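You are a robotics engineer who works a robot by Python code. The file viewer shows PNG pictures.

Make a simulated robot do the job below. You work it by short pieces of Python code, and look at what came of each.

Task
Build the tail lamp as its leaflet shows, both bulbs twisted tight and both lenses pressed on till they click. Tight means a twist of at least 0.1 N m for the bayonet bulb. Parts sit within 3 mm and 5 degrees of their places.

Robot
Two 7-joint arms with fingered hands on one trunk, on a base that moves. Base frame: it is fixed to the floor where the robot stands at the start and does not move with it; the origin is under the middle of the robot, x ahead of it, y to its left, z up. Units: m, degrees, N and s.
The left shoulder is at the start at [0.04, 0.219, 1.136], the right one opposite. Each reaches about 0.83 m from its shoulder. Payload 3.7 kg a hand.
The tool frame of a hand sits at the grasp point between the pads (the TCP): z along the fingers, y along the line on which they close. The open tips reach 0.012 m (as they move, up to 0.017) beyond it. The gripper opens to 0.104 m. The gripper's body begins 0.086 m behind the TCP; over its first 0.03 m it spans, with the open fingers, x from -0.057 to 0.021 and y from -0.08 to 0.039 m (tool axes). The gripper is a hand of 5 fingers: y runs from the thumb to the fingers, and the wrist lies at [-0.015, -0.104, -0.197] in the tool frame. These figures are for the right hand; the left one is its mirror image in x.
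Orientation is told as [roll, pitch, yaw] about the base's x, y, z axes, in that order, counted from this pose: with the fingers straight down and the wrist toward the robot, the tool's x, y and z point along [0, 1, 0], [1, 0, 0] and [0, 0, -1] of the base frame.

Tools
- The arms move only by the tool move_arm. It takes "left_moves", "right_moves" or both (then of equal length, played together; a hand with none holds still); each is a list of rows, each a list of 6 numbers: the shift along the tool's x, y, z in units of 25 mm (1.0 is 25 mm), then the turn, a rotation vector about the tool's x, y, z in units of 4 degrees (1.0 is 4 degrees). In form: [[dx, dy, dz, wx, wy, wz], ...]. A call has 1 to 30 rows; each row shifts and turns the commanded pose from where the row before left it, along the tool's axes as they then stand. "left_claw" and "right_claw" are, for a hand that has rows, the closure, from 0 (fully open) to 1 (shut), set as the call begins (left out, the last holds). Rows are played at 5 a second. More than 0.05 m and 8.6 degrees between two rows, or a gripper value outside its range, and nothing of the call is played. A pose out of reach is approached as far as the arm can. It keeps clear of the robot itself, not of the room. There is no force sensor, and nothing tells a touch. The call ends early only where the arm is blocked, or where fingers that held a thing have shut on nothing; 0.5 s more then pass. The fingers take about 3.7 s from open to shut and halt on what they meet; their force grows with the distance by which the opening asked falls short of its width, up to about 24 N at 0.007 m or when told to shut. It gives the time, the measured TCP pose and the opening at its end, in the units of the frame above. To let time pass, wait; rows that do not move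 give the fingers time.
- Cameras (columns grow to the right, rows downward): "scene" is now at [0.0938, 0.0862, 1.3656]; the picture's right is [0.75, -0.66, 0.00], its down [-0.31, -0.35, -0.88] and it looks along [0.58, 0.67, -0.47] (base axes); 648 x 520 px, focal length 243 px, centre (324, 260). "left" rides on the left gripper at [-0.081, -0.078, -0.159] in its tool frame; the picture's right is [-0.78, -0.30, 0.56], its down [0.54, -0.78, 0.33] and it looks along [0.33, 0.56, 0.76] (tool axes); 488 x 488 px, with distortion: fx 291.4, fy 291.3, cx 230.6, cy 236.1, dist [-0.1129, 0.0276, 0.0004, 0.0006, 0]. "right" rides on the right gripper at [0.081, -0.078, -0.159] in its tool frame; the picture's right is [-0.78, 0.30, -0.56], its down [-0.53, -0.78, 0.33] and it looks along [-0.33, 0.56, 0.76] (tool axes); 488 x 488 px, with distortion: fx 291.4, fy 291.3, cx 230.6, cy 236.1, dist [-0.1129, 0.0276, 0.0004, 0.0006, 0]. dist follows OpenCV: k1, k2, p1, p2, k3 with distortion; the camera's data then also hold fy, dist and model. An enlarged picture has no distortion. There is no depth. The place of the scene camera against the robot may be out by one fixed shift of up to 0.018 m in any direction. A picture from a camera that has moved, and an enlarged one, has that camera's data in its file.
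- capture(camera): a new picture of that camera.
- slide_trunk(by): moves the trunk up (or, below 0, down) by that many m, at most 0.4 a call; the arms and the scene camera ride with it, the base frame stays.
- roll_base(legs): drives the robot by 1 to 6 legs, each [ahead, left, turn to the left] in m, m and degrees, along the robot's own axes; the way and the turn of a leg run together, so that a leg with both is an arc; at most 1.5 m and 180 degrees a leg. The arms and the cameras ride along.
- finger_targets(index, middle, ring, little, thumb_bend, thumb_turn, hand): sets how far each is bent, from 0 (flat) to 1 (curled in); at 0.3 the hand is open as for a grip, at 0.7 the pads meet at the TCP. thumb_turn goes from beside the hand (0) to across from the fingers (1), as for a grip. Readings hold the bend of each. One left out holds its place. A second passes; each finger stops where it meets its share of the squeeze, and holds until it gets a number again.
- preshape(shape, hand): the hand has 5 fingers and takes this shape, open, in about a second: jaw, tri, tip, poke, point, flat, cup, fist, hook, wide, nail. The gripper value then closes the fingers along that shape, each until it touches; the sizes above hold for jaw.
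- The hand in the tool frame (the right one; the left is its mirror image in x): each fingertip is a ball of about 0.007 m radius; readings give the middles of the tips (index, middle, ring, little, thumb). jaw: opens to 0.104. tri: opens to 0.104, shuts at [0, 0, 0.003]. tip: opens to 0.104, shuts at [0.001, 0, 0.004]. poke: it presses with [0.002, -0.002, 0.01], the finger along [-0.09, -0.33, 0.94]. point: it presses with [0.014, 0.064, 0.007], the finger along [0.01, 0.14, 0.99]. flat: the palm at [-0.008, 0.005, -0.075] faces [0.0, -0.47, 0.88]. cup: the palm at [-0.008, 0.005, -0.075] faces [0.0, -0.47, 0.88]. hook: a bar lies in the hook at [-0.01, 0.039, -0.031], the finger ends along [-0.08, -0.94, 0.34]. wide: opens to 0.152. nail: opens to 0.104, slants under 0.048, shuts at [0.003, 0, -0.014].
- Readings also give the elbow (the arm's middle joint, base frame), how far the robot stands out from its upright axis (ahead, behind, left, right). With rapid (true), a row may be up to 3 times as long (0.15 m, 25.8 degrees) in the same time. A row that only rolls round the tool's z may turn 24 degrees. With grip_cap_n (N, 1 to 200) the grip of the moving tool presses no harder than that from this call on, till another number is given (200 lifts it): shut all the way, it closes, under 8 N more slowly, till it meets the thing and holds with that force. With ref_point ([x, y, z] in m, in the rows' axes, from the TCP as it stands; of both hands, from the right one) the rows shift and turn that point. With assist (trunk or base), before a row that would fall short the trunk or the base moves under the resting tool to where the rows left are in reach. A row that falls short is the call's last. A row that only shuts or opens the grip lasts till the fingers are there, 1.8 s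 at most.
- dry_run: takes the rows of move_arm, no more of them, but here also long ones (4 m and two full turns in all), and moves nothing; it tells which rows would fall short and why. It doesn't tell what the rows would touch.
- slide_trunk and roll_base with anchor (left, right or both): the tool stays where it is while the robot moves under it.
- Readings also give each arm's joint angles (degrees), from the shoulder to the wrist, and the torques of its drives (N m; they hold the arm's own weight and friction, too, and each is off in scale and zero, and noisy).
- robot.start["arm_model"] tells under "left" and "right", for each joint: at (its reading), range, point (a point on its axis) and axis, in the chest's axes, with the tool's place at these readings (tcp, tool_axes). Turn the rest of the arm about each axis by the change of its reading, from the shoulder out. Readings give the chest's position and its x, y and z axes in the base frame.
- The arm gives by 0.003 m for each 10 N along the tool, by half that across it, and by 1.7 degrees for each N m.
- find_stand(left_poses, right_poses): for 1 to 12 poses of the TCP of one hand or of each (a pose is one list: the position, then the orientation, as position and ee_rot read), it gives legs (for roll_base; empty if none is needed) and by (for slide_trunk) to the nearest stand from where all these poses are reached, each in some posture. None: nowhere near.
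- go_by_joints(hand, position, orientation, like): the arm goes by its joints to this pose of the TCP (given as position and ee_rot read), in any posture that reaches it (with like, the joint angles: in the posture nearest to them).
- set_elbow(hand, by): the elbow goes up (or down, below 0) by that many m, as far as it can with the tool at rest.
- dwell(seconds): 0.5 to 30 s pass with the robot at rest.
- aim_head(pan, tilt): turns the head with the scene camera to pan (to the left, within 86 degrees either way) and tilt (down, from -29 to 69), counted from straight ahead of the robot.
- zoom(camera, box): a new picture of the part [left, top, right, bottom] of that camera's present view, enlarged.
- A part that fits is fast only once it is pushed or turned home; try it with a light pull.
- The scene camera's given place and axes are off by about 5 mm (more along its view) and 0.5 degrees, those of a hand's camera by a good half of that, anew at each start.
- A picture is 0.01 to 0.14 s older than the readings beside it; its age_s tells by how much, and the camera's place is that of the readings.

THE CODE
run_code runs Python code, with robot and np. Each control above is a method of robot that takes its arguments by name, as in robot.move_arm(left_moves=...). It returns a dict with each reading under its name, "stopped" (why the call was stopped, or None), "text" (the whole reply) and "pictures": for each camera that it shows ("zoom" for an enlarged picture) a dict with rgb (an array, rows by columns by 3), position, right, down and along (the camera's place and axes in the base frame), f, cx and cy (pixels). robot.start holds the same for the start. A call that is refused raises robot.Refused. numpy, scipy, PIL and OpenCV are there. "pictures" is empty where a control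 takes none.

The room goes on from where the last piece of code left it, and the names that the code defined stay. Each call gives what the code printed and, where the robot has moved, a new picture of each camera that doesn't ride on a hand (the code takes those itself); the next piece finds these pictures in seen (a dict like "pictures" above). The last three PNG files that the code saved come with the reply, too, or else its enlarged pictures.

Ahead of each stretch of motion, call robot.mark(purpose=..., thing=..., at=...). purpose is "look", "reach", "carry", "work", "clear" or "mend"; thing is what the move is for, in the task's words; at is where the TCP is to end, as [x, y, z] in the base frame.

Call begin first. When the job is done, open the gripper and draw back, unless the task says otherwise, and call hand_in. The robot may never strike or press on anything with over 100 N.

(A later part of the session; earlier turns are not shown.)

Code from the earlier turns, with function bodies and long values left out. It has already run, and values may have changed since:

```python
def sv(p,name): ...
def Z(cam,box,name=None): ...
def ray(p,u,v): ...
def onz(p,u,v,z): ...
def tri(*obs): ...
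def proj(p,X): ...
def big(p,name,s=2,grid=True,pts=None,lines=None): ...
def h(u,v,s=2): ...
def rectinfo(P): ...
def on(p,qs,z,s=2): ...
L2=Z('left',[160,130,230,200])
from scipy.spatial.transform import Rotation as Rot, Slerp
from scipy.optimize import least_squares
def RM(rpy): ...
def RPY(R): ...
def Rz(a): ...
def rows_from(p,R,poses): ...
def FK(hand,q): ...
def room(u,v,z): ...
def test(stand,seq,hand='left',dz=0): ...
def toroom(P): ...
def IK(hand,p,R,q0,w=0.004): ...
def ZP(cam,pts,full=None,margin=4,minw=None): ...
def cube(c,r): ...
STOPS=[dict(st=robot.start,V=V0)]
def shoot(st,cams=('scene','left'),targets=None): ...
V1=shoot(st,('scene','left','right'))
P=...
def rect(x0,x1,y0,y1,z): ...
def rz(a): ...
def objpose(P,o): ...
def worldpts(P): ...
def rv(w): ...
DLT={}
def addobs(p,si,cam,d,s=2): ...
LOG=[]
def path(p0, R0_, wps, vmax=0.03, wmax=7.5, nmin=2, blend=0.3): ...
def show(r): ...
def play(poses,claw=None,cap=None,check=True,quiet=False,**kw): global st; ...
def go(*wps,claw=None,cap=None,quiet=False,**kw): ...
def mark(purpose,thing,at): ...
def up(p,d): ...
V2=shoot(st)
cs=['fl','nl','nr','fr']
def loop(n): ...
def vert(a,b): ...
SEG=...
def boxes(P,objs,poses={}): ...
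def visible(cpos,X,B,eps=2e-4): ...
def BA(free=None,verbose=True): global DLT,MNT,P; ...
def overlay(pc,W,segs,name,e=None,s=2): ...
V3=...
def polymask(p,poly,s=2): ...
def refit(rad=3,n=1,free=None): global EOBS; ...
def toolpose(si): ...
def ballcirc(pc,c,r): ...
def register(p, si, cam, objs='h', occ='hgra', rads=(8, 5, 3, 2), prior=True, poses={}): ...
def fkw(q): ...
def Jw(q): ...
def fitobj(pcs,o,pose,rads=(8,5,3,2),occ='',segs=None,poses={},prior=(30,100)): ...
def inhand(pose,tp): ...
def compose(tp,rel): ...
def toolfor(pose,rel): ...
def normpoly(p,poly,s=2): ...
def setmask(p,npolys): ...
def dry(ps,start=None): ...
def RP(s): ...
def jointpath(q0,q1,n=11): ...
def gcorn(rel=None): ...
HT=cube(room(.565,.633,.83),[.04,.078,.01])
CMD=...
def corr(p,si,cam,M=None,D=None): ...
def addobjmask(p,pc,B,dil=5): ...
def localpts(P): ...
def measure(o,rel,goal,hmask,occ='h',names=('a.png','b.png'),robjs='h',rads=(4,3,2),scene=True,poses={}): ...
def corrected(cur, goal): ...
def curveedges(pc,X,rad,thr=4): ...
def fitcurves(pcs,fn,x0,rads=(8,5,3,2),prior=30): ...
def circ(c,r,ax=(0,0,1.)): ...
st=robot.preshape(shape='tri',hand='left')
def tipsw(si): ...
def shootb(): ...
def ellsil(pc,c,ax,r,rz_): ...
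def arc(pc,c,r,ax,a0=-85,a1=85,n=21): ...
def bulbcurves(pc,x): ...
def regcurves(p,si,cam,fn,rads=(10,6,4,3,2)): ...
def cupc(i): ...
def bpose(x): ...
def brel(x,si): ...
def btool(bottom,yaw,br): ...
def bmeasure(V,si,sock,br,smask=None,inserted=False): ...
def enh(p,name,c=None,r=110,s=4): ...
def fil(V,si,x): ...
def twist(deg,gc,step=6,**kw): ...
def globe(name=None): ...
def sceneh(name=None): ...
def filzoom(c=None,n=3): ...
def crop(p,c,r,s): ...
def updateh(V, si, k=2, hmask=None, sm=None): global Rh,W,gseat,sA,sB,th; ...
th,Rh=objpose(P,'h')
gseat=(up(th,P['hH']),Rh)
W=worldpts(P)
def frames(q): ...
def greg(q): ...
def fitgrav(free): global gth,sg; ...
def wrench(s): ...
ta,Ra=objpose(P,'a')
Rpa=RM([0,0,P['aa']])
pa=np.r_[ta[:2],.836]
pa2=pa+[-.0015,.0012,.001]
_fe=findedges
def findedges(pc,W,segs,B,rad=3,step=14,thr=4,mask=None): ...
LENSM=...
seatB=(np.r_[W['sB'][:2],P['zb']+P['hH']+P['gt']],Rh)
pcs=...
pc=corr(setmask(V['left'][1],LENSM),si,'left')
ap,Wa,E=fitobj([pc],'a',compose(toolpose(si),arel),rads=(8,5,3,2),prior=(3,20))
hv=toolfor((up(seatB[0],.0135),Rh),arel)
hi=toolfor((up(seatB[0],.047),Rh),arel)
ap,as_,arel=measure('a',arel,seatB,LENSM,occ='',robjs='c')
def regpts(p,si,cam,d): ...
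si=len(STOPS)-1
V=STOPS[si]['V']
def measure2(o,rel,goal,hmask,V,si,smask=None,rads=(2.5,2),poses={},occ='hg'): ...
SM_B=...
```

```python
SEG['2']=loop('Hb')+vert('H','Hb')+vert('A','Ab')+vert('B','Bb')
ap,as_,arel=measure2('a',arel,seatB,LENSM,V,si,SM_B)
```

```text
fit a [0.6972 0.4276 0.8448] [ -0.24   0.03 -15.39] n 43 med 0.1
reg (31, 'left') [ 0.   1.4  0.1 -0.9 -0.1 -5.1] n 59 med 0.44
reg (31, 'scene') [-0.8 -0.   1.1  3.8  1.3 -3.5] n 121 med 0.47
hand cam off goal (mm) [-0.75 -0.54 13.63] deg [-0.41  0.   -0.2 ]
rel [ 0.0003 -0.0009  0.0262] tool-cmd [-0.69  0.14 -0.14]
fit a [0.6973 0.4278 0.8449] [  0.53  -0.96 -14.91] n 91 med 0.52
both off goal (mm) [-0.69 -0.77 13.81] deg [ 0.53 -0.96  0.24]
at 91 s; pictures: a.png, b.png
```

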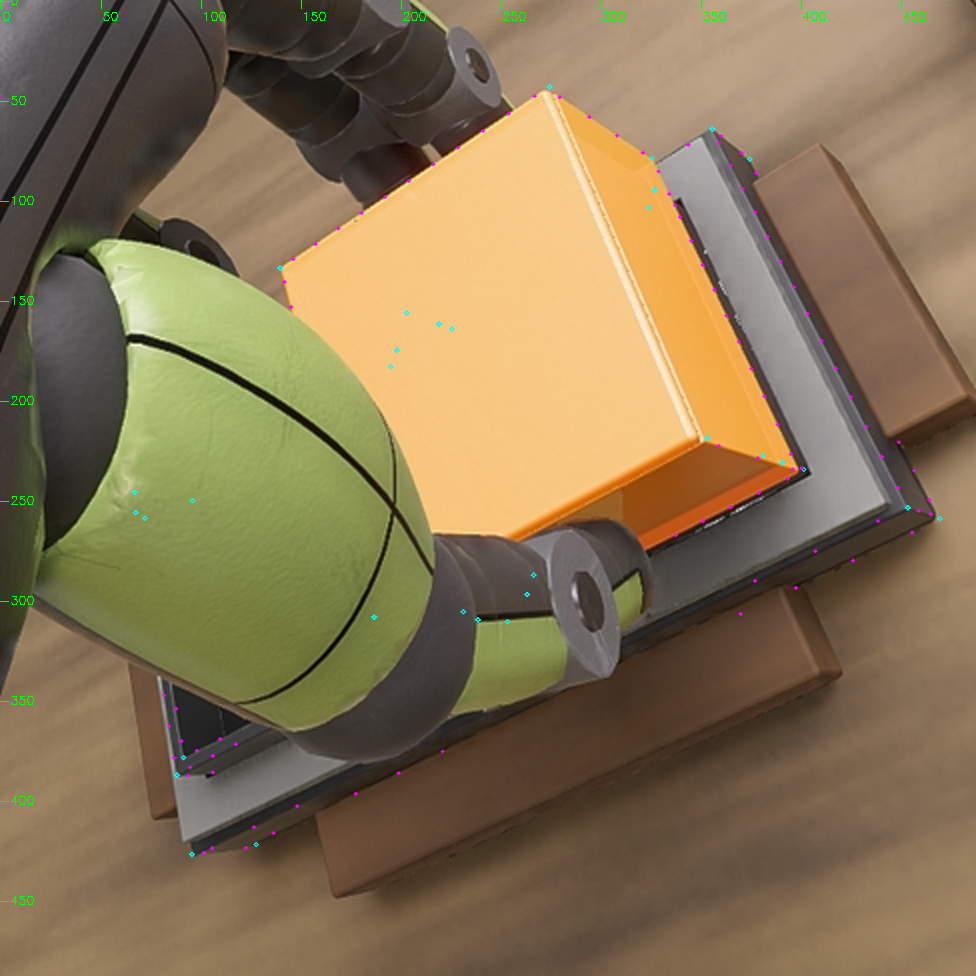

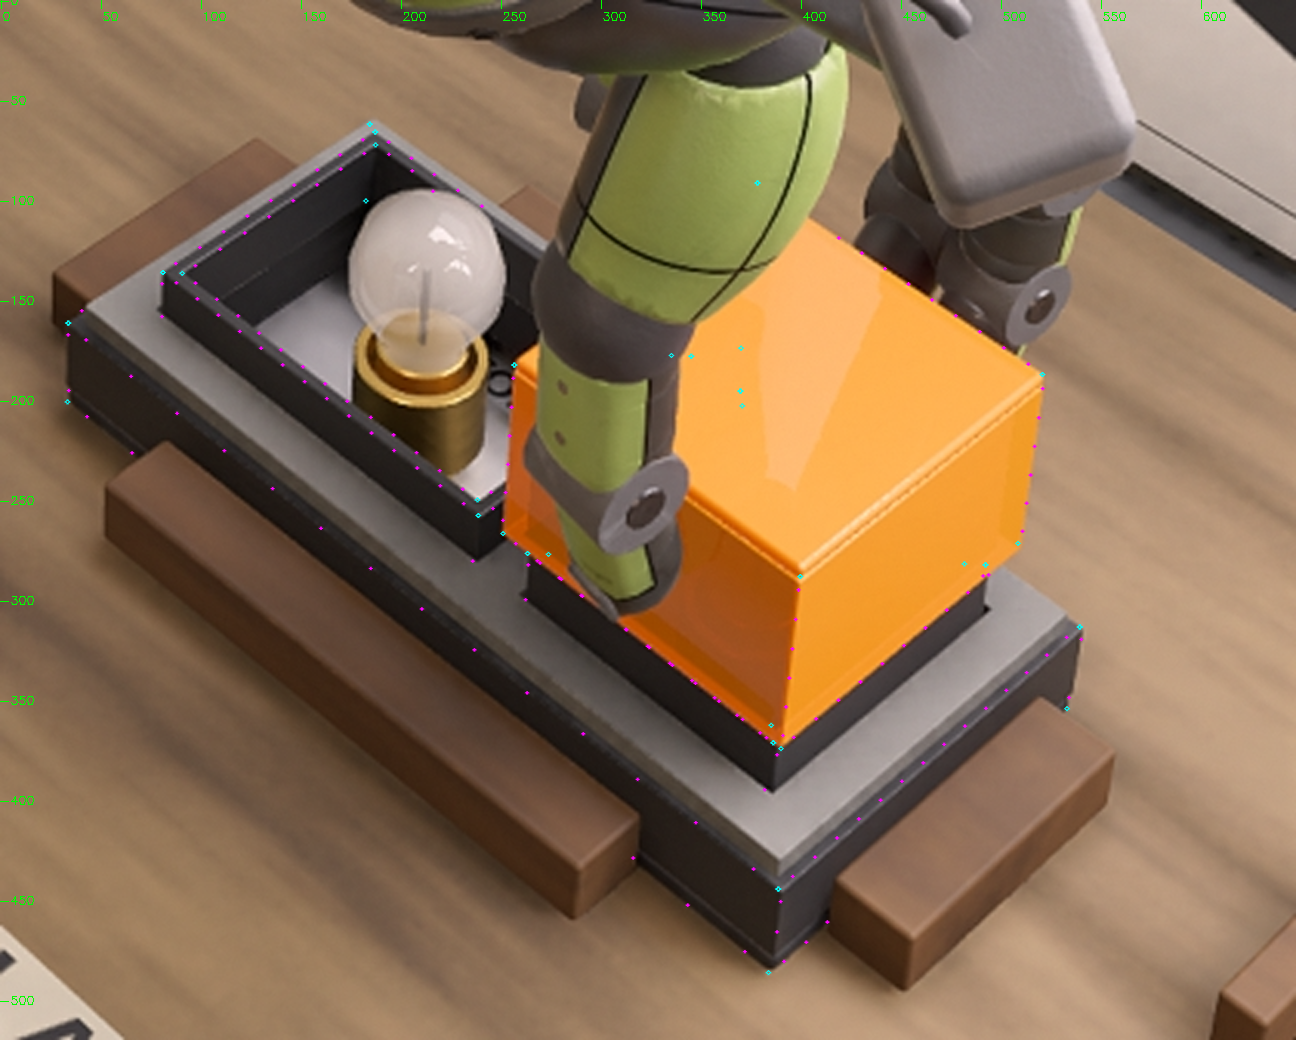

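```python
cur=((ap[0]+as_[0])/2,Rh@rv(np.radians([-.2,-.2,0])))
go(corrected(cur,(up(seatB[0],.0097),Rh)),vmax=0.004)
def remeasure(o,rel,goal,smask,**kw):
    D=localpts(P)[o];X=np.array(list(D.values()),float);t,R=compose(CMD,rel);X=X@R.T+t
    V=shoot(st,targets=[np.r_[X,HT]]);si=len(STOPS)-1
    # start from the last stop's registration: the scene camera has stayed, the hand has moved as commanded
    S0_=STOPS[si-1];c0=corr(S0_['V']['scene'][1],si-1,'scene');DLT[(si,'scene')]=np.zeros(6);c1=corr(V['scene'][1],si,'scene')
    M=lambda c:np.array([c['right'],c['down'],c['along']]).T
    DLT[(si,'scene')]=np.r_[c0['position']-c1['position'],Rot.from_matrix(M(c0)@M(c1).T).as_rotvec()]
    tp,tR=toolpose(si-1);tp=tp+CMD[0]-S0_['cmd'][0];tR=CMD[1]@S0_['cmd'][1].T@tR;STOPS[si]['cmd']=[CMD[0].copy(),CMD[1].copy()]
    DLT[(si,'left')]=np.r_[tp-st['left_position'],Rot.from_matrix(tR@RM(st['left_ee_rot']).T).as_rotvec()]
    return measure2(o,rel,goal,LENSM,V,si,smask,rads=(3,2.5,2),**kw)
STOPS[-1]['cmd']=LOG[-2][:2]
ap,as_,arel=remeasure('a',arel,seatB,[(u,v+12*(v>0)) for u,v in SM_B])
```

```text
t 91.6 stopped None | pos [0.6997, 0.427, 0.8677] rot [-0.4, -0.2, -15.3] gap 0.0471
  read-cmd mm [ 0.1 -0.9  0.6] deg [-0.49  0.09 -0.19] chest z 1.1351
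  q [37.3, 65.0, -36.3, 104.6, 53.7, -65.5, 31.0] tau [8.79, 8.31, 6.74, 1.26, -0.43, 0.77, 0.05]
  bend [0.51, 0.51, 1.0, 1.0, 0.54, 1.0] tips [[-0.0096, 0.0326, 0.0039], [0.0081, 0.0317, 0.0042], [0.0253, -0.0046, -0.0651], [0.0374, -0.0049, -0.0695], [-0.0008, -0.0335, 0.0025]]
fit a [0.6982 0.4285 0.8406] [ -0.16   0.14 -15.35] n 43 med 0.08
reg (32, 'left') [-1.   0.9 -0.2 -0.4  0.1 -4.9] n 63 med 0.48
reg (32, 'scene') [-0.6 -0.3  0.8  3.6  0.8 -2.7] n 108 med 0.54
hand cam off goal (mm) [-0.16 -0.17 10.1 ] deg [-0.34  0.06 -0.19]
rel [ 0.0004 -0.0009  0.0263] tool-cmd [-0.94 -0.02  0.4 ]
fit a [0.6979 0.4277 0.8415] [  0.27  -1.07 -15.12] n 94 med 0.48
both off goal (mm) [-0.12 -0.67 10.38] deg [ 0.27 -1.07  0.03]
at 92 s; pictures: scene, a.png, b.png
```

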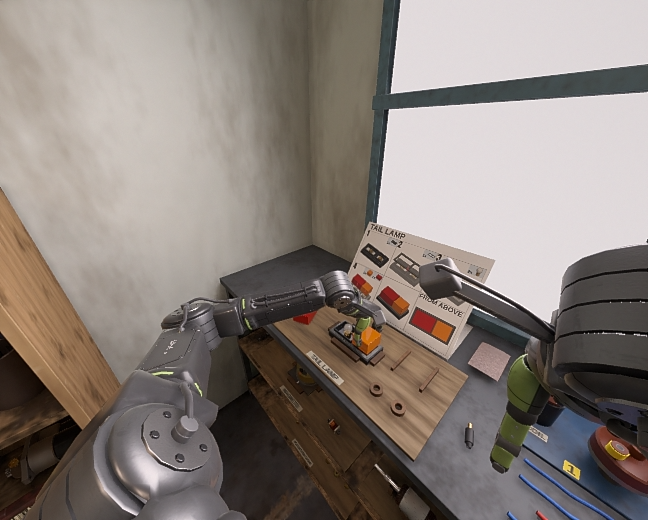

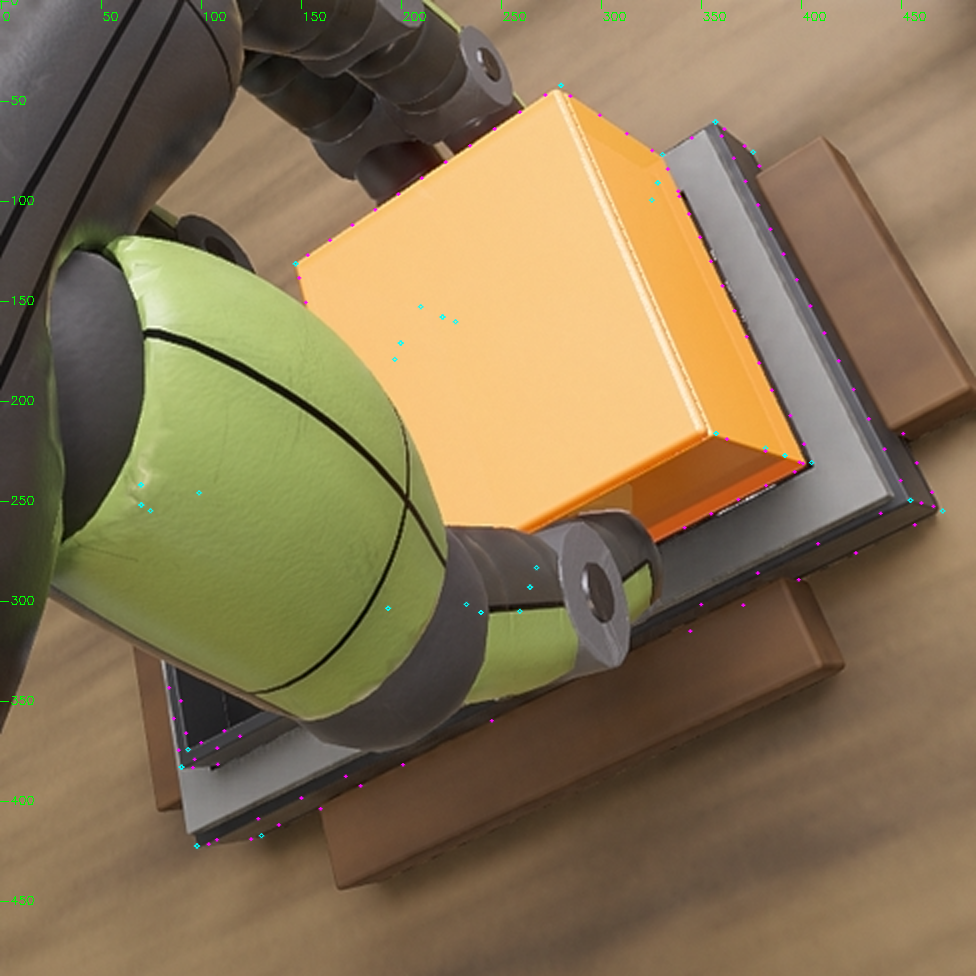

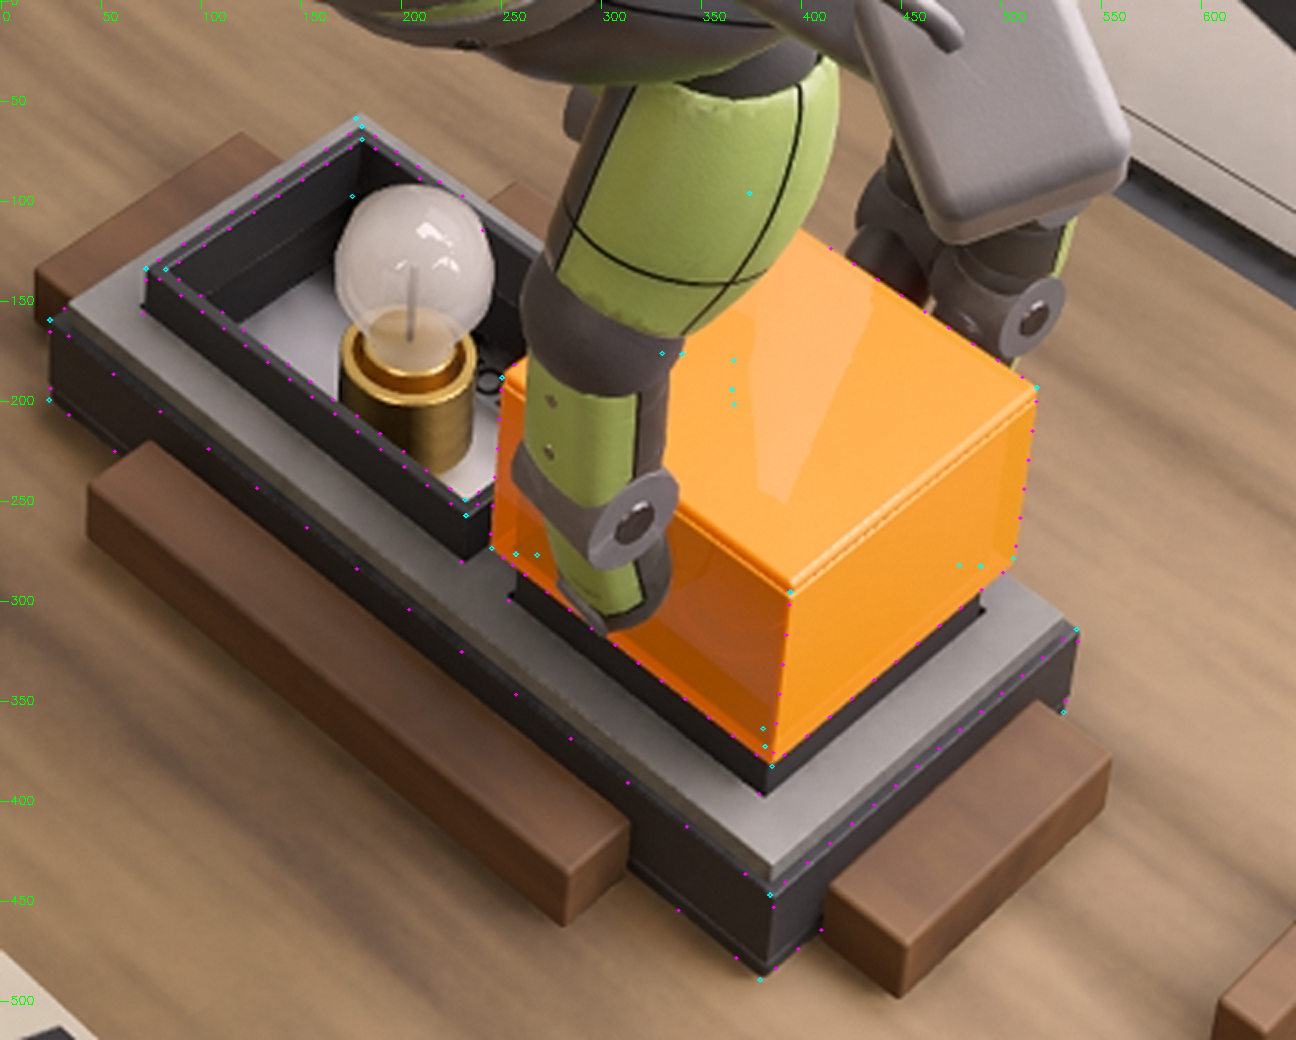

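```python
c1=CMD[0]+Rh@[.0001,.0002,0]
go((up(c1,-.0007),CMD[1]),(up(c1,-.0062),CMD[1]),vmax=0.002);print(wrench(st))
ap,as_,arel=remeasure('a',arel,seatB,[(u-8,v+35*(v>0)) for u,v in SM_B])
```

```text
t 93.1 stopped None | pos [0.7009, 0.4285, 0.8616] rot [0.0, -0.1, -15.3] gap 0.0471
  read-cmd mm [1.1 0.4 0.7] deg [-0.08  0.08 -0.19] chest z 1.1351
  q [36.7, 64.6, -36.7, 104.1, 52.7, -64.7, 31.1] tau [8.84, 9.04, 6.93, 1.14, -0.61, 0.85, 0.1]
  bend [0.51, 0.51, 1.0, 1.0, 0.54, 1.0] tips [[-0.0096, 0.0326, 0.0039], [0.0081, 0.0317, 0.0042], [0.0253, -0.0046, -0.0651], [0.0374, -0.0049, -0.0695], [-0.0008, -0.0335, 0.0025]]
(array([ 1.06,  0.61,  0.1 , -0.02, -0.06,  0.06]), 0.08)
fit a [0.6979 0.4281 0.835 ] [ -0.92   0.23 -14.99] n 41 med 0.07
reg (33, 'left') [-1.6 -0.5 -1.   0.4  2.4 -6.9] n 60 med 0.69
reg (33, 'scene') [-0.   1.6 -1.   2.7  0.4 -4.5] n 100 med 0.88
hand cam off goal (mm) [ 0.11 -0.06  3.32] deg [-0.51  0.46  0.05]
rel [ 0.     -0.001   0.0262] tool-cmd [-0.52 -0.07 -0.24]
fit a [0.6982 0.4281 0.8347] [ -0.43   0.29 -14.92] n 91 med 0.29
both off goal (mm) [ 0.04 -0.22  3.6 ] deg [-0.43  0.29  0.23]
at 93 s; pictures: scene, a.png, b.png
```

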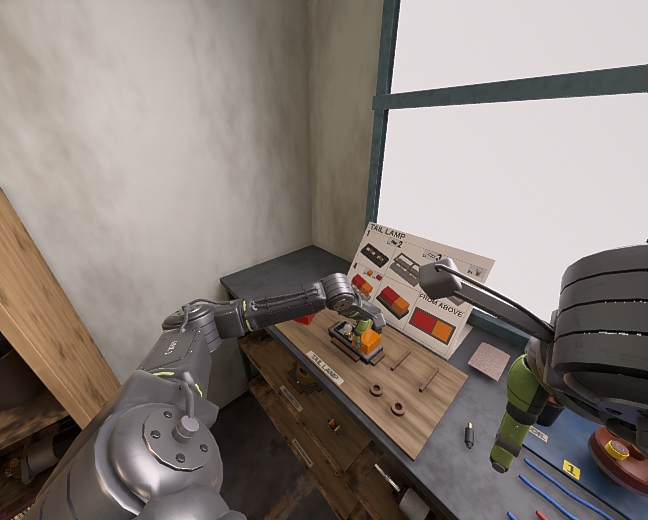

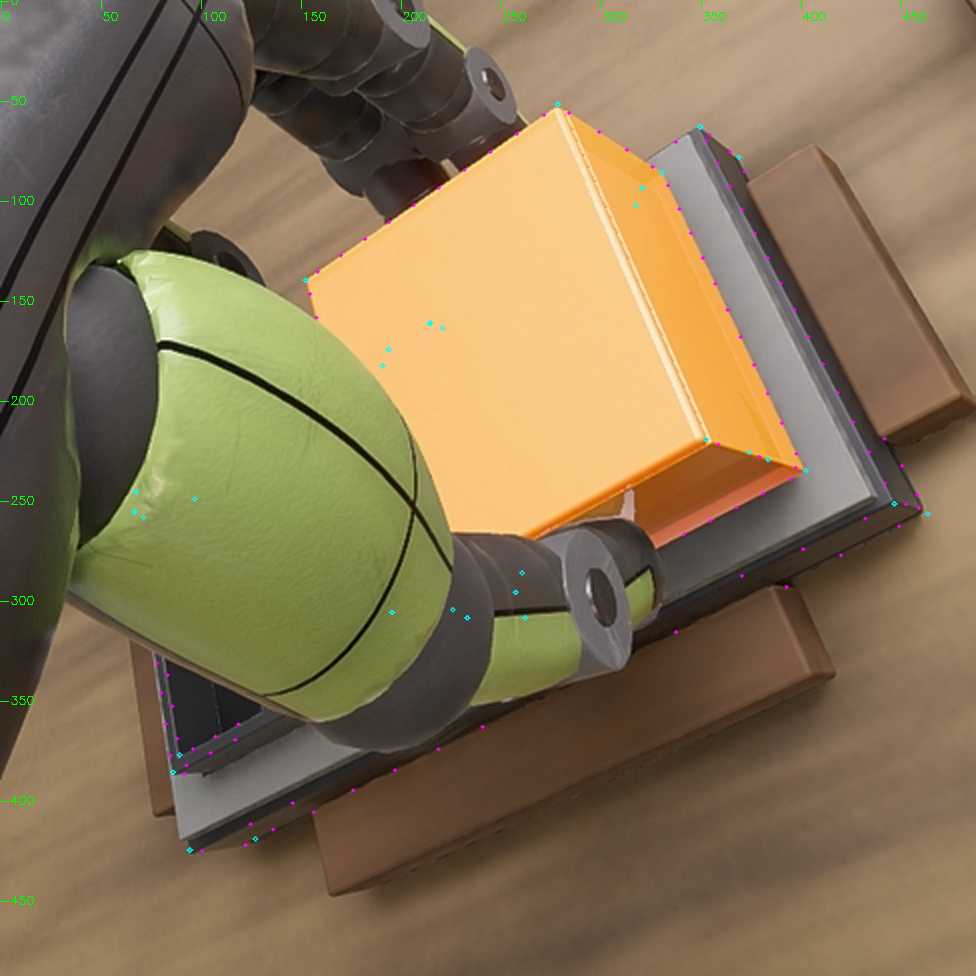

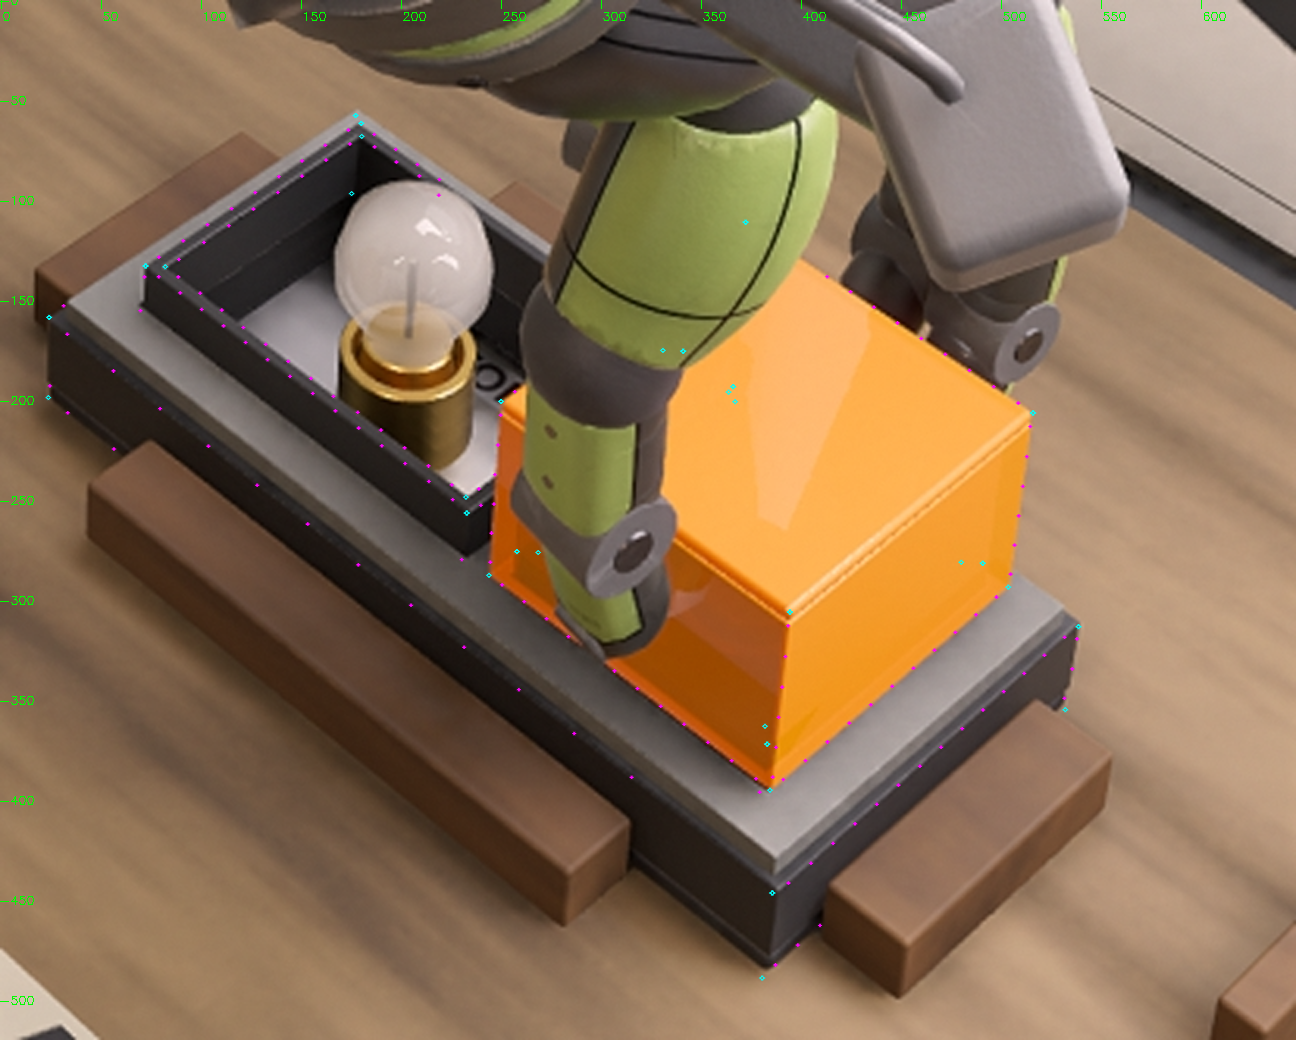

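```python
H0=sceneh()
mark('work','amber lens',up(CMD[0],-.0035))
go((up(CMD[0],-.009),CMD[1]),vmax=0.002);print(wrench(st))
ap,as_,arel=remeasure('a',arel,seatB,[(u-8,v+55*(v>0)) for u,v in SM_B])
H1=sceneh('c.png')
```

```text
t 94.5 stopped None | pos [0.6996, 0.4272, 0.8585] rot [-0.1, -0.6, -15.2] gap 0.0471
  read-cmd mm [-0.2 -0.9  6.6] deg [-0.31 -0.37 -0.09] chest z 1.1346
  q [36.2, 64.5, -36.7, 104.0, 52.2, -64.0, 31.3] tau [5.1, 7.73, 3.42, 0.75, 0.0, 0.04, -0.01]
  bend [0.51, 0.51, 1.0, 1.0, 0.54, 1.0] tips [[-0.0096, 0.0326, 0.0039], [0.009, 0.0319, 0.0043], [0.0253, -0.0046, -0.0651], [0.0374, -0.0049, -0.0695], [-0.0008, -0.0335, 0.0025]]
(array([-0.61, -0.15, -7.36, -0.01, -0.06, -0.02]), 0.08)
fit a [0.6982 0.4288 0.826 ] [  0.09   0.88 -15.3 ] n 41 med 0.08
reg (34, 'left') [-1.9  0.1 -1.7 -1.7  0.7 -1.8] n 60 med 1.05
reg (34, 'scene') [ 0.1  1.9 -0.9  2.5  0.8 -4.7] n 100 med 0.84
hand cam off goal (mm) [-1.11 -0.72  0.13] deg [-0.1   0.26  0.24]
rel [ 0.0005 -0.0012  0.0256] tool-cmd [-2.05 -0.74  4.96]
fit a [0.697  0.4279 0.8313] [  0.48   0.04 -14.83] n 68 med 0.39
both off goal (mm) [-1.06 -0.77  0.24] deg [0.48 0.04 0.32]
at 95 s; pictures: scene, a.png, b.png, c.png
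```

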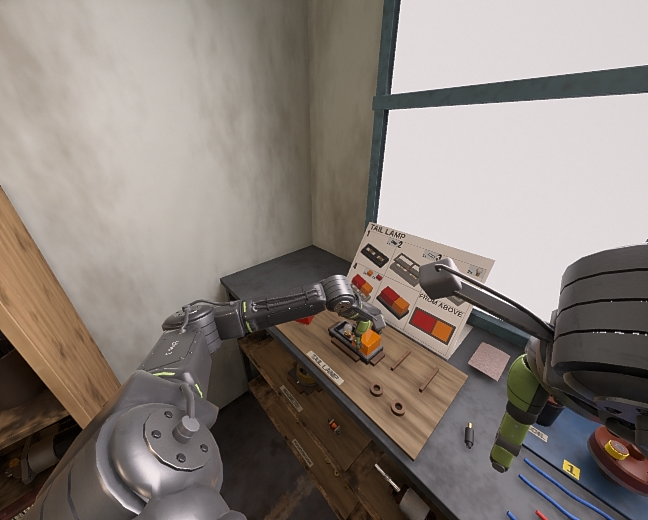

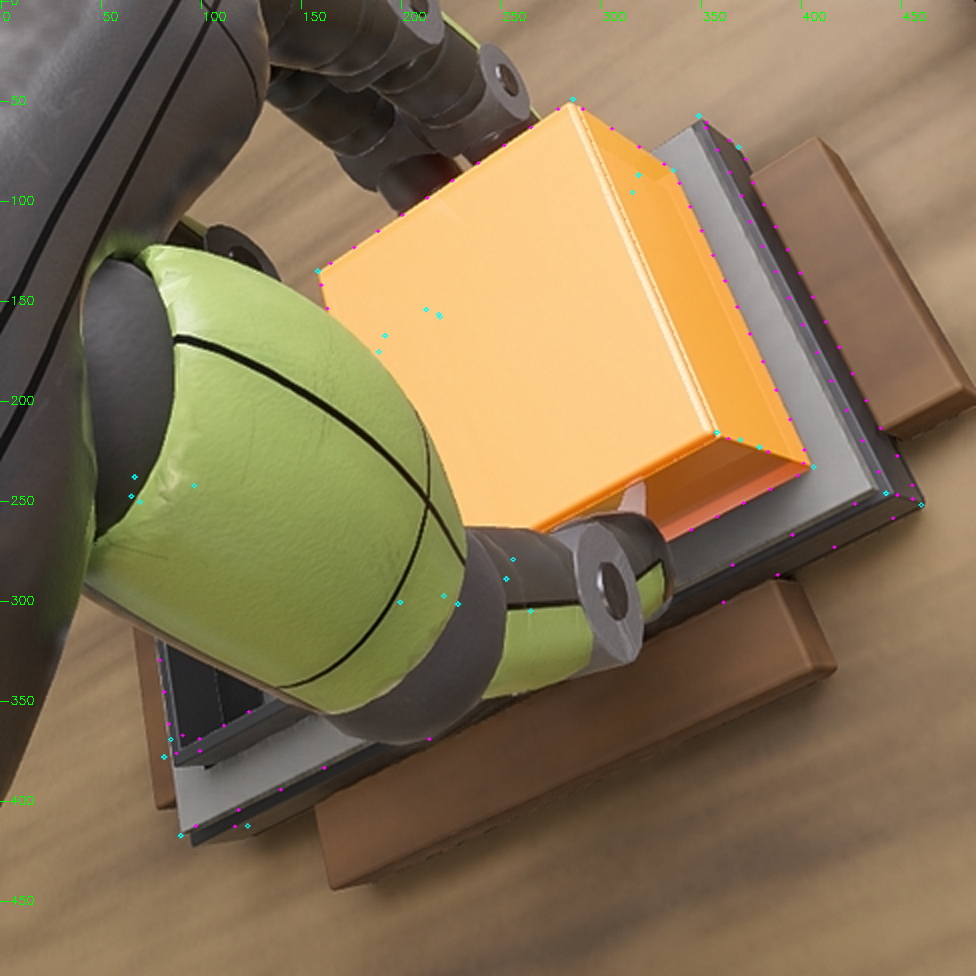

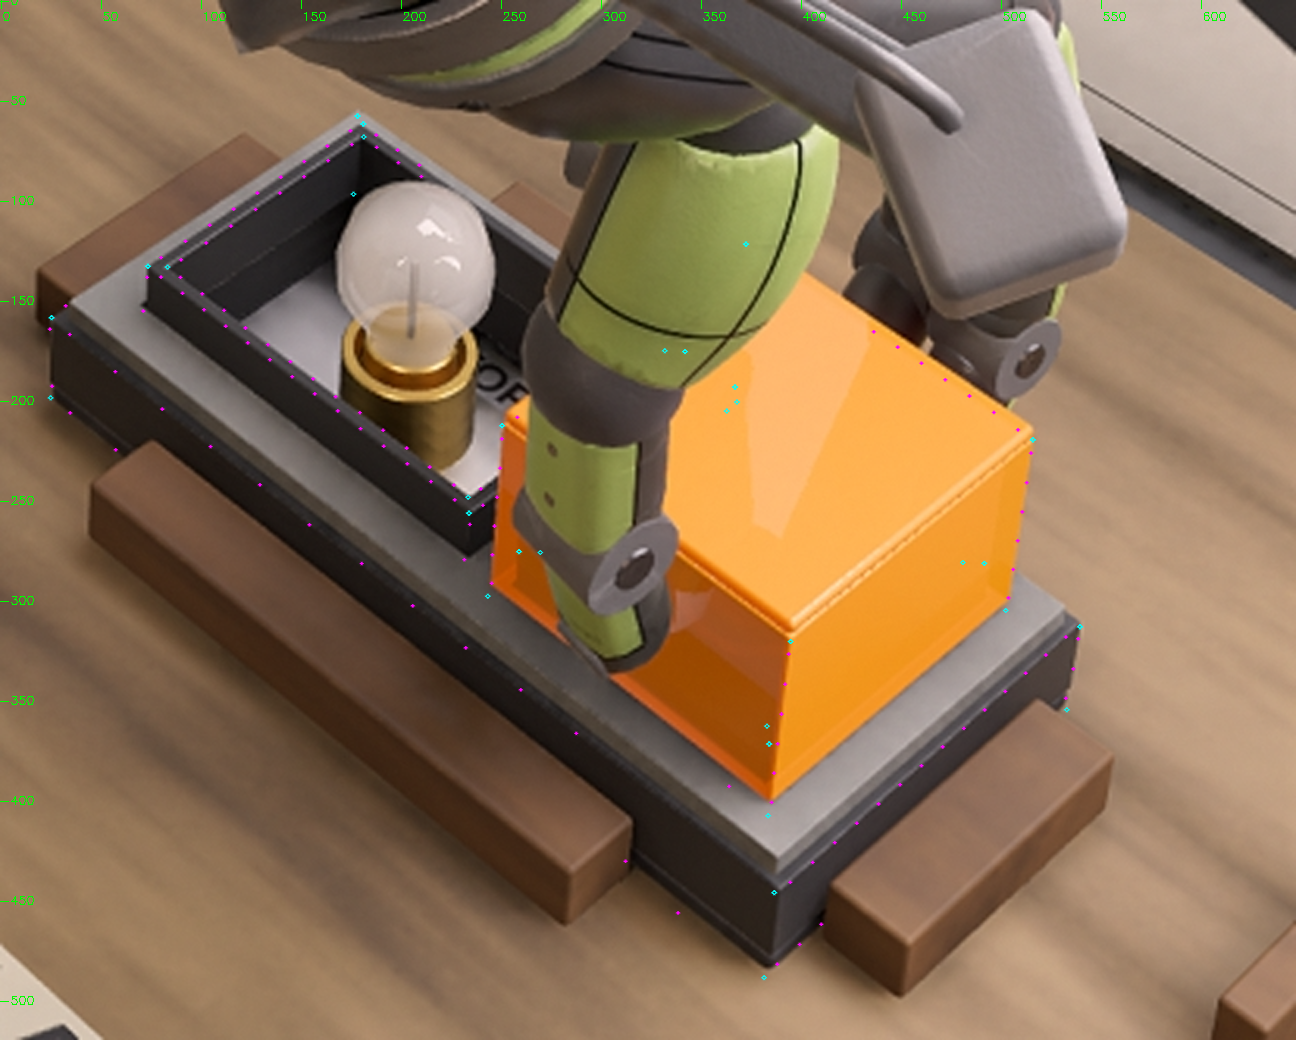

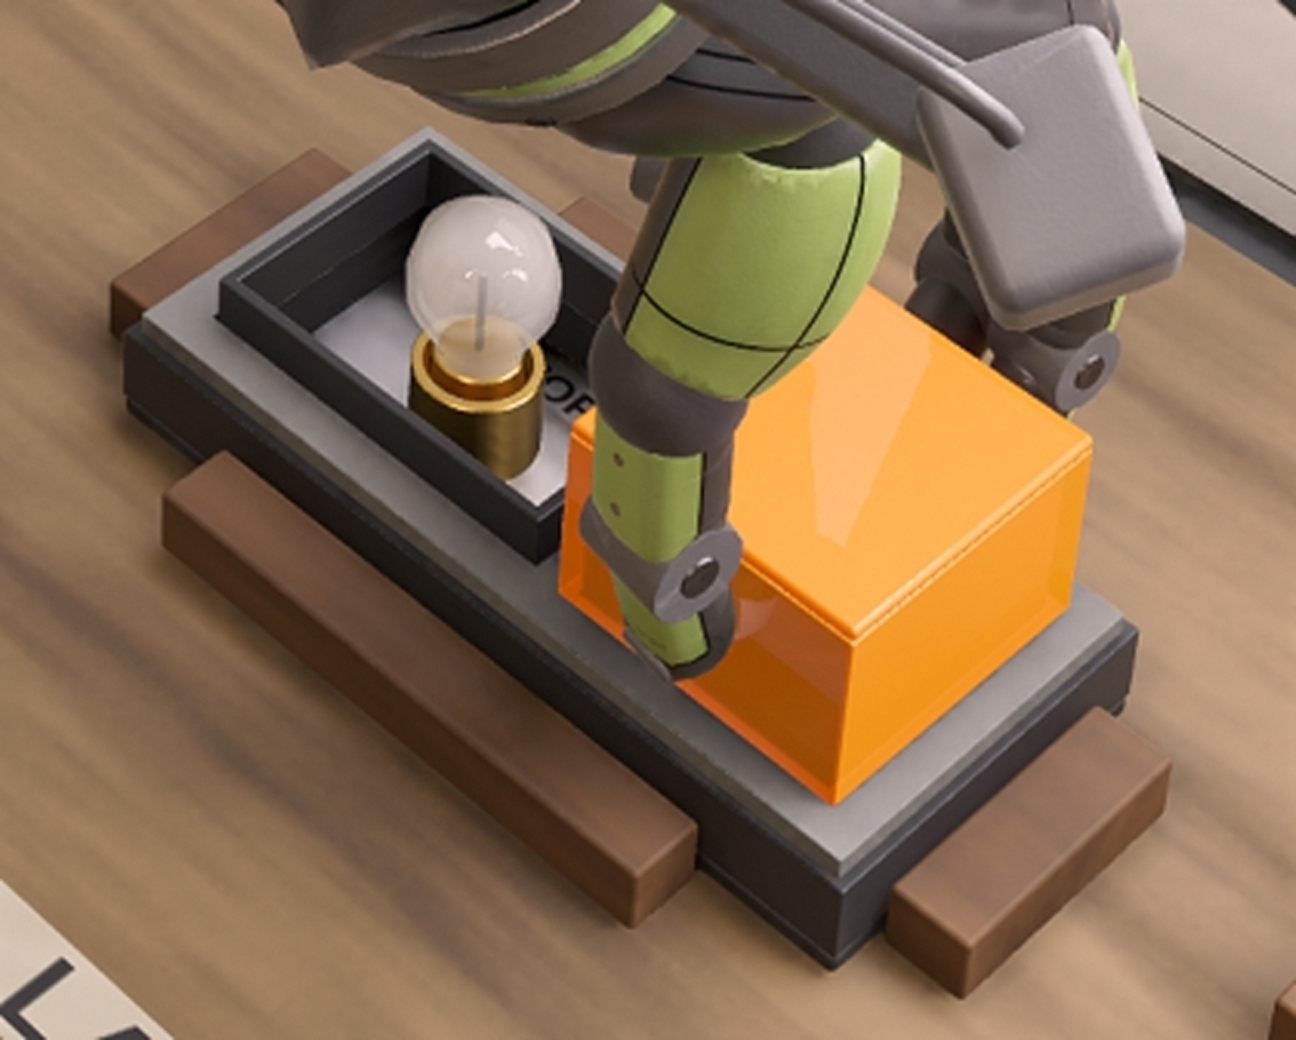

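```python
def lensgap(p,hp,lp,o):
    # camera from housing corners, then the lens's height on its own axis
    W=worldpts(P);X=np.array([W[k] for k in hp]);uv=np.array([h(*v) for v in hp.values()]);key=(len(STOPS)-1,'scene')
    f=lambda x:np.r_[x/np.r_[[3]*3,[6]*3],((proj(corr(p,*key,None,{key:x*1e-3}),X)-uv)/.6).ravel()]
    s=least_squares(f,np.zeros(6));pc=corr(p,*key,None,{key:s.x*1e-3})
    c=np.r_[W['sB' if o=='a' else 'sA'][:2],P['zb']+P['hH']+P['gt']];D=localpts(P)[o];out={}
    for k,v in lp.items():
        q=c+Rh@D[k];a,b=proj(pc,[q,up(q,.001)]);out[k]=round(float((np.array(h(*v))-a)@(b-a)/((b-a)@(b-a))),2)
    print('rms',round(float(np.sqrt(np.mean(s.fun[6:]**2))*.6),2),'gap mm',out)
lensgap(H1,dict(H_nl=(127,330),H_nr=(836,888),H_fr=(1139,630),A_nl=(221,282),A_fl=(431,140),A_nr=(539,521)),dict(Mb_nr=(835,804),Mb_nl=(558,594),Mb_fr=(1071,609)),'a')
go((up(CMD[0],-.009),CMD[1]),vmax=0.0025,claw=1.0,cap=24);print(wrench(st))
H2=sceneh('c.png')
```

```text
rms 0.7 gap mm {'Mb_nr': 0.88, 'Mb_nl': 0.49, 'Mb_fr': -0.02}
t 95.9 stopped None | pos [0.6998, 0.4274, 0.8566] rot [-0.2, -0.8, -15.2] gap 0.0466
  read-cmd mm [ 0.  -0.7 13.7] deg [-0.45 -0.54 -0.09] chest z 1.1348
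  q [36.0, 64.3, -36.6, 103.5, 52.0, -63.4, 31.1] tau [0.33, 6.55, -0.97, -1.77, -0.06, -0.65, -0.18]
  bend [0.51, 0.52, 1.0, 1.0, 0.55, 1.0] tips [[-0.0093, 0.0309, 0.0036], [0.0094, 0.0308, 0.0031], [0.0253, -0.0046, -0.0651], [0.0374, -0.0049, -0.0695], [-0.0008, -0.0335, 0.0025]]
(array([  3.67,  -0.07, -20.33,  -0.04,  -0.04,  -0.11]), 0.08)
at 96 s; pictures: scene, c.png
```

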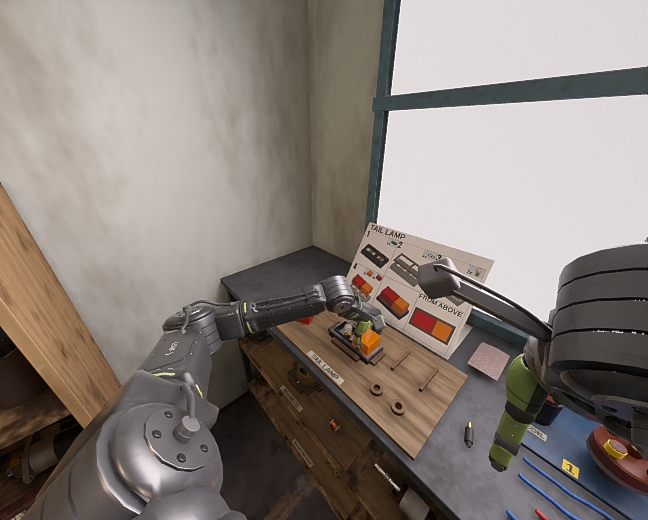

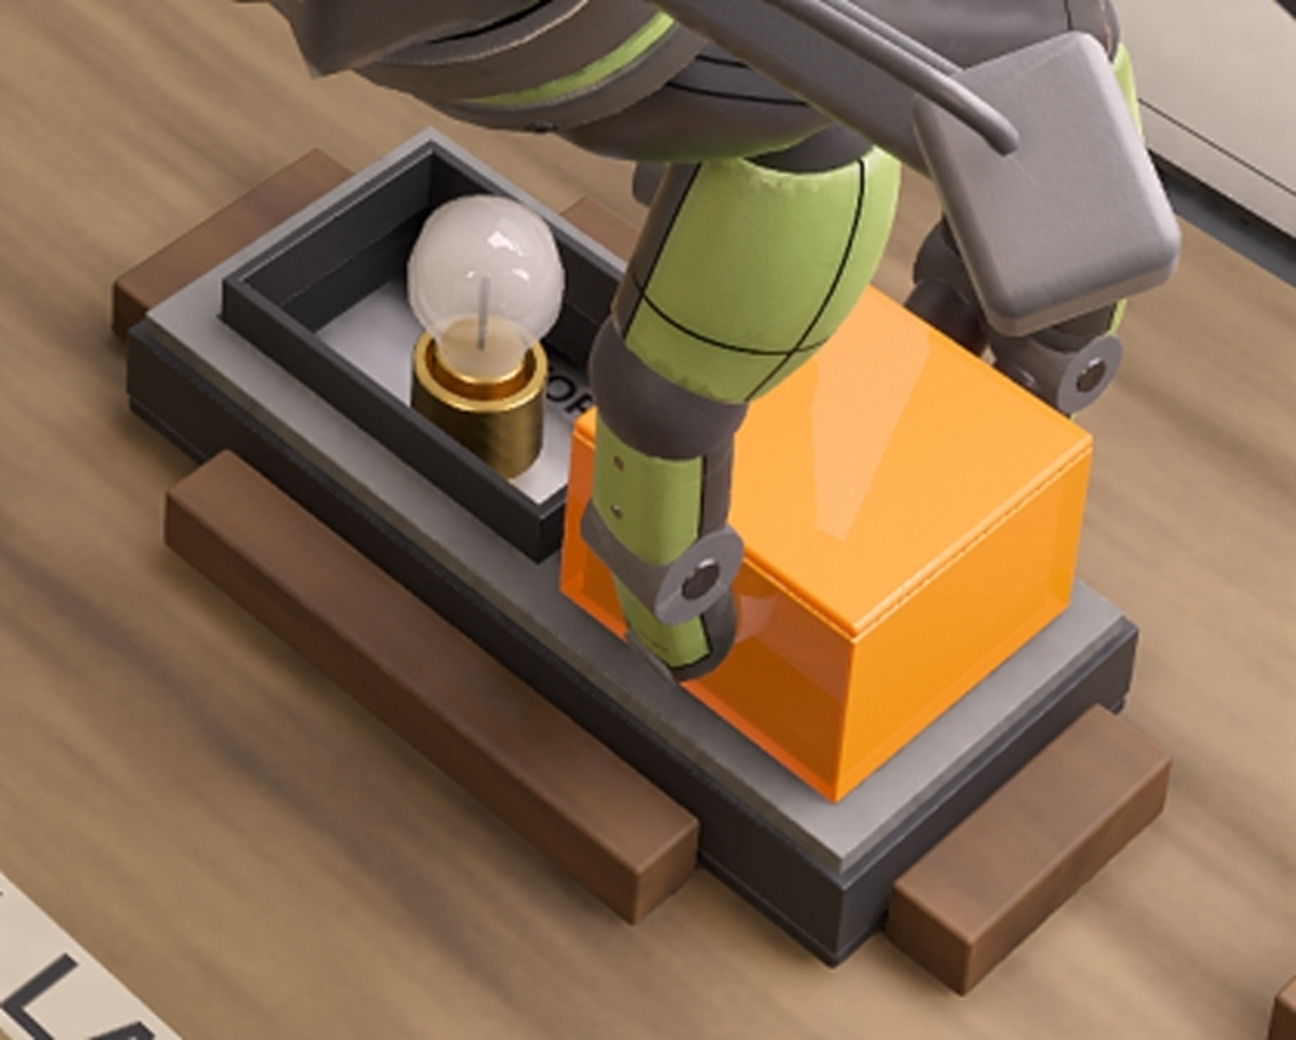

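```python
go((up(CMD[0],-.005),CMD[1]),vmax=0.0025);print(wrench(st))
H3=sceneh('a.png')
go((up(CMD[0],.0225),CMD[1]),vmax=0.005);print(wrench(st))
H4=sceneh('b.png')
```

```text
t 96.7 stopped None | pos [0.7007, 0.4264, 0.8558] rot [-0.3, -1.1, -15.1] gap 0.0469
  read-cmd mm [ 0.9 -1.7 17.9] deg [-0.63 -0.8   0.01] chest z 1.135
  q [35.8, 64.1, -36.6, 103.3, 51.6, -63.1, 31.1] tau [-1.93, 3.69, -3.81, -2.94, 0.09, -0.75, -0.19]
  bend [0.52, 0.52, 1.0, 1.0, 0.55, 1.0] tips [[-0.0093, 0.0309, 0.0036], [0.0094, 0.0308, 0.0031], [0.0253, -0.0046, -0.0651], [0.0374, -0.0049, -0.0695], [0.0006, -0.0337, 0.0032]]
(array([  7.88,  -2.98, -29.11,   0.06,   0.02,  -0.1 ]), 0.08)
t 98.5 stopped None | pos [0.7002, 0.4264, 0.8596] rot [-0.1, -0.3, -15.1] gap 0.046
  read-cmd mm [ 0.4 -1.7 -0.8] deg [-0.23 -0.08  0.01] chest z 1.1352
  q [36.5, 64.4, -36.5, 104.2, 52.4, -64.8, 31.2] tau [9.42, 9.45, 7.32, 2.08, -0.51, 1.03, 0.06]
  bend [0.51, 0.52, 1.0, 1.0, 0.55, 1.0] tips [[-0.0093, 0.0309, 0.0036], [0.0094, 0.0307, 0.0041], [0.0253, -0.0046, -0.0651], [0.0374, -0.0049, -0.0695], [0.0006, -0.0337, 0.0032]]
(array([-0.32,  0.44,  2.3 , -0.03, -0.11, -0.03]), 0.08)
at 99 s; pictures: scene, a.png, b.png
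```

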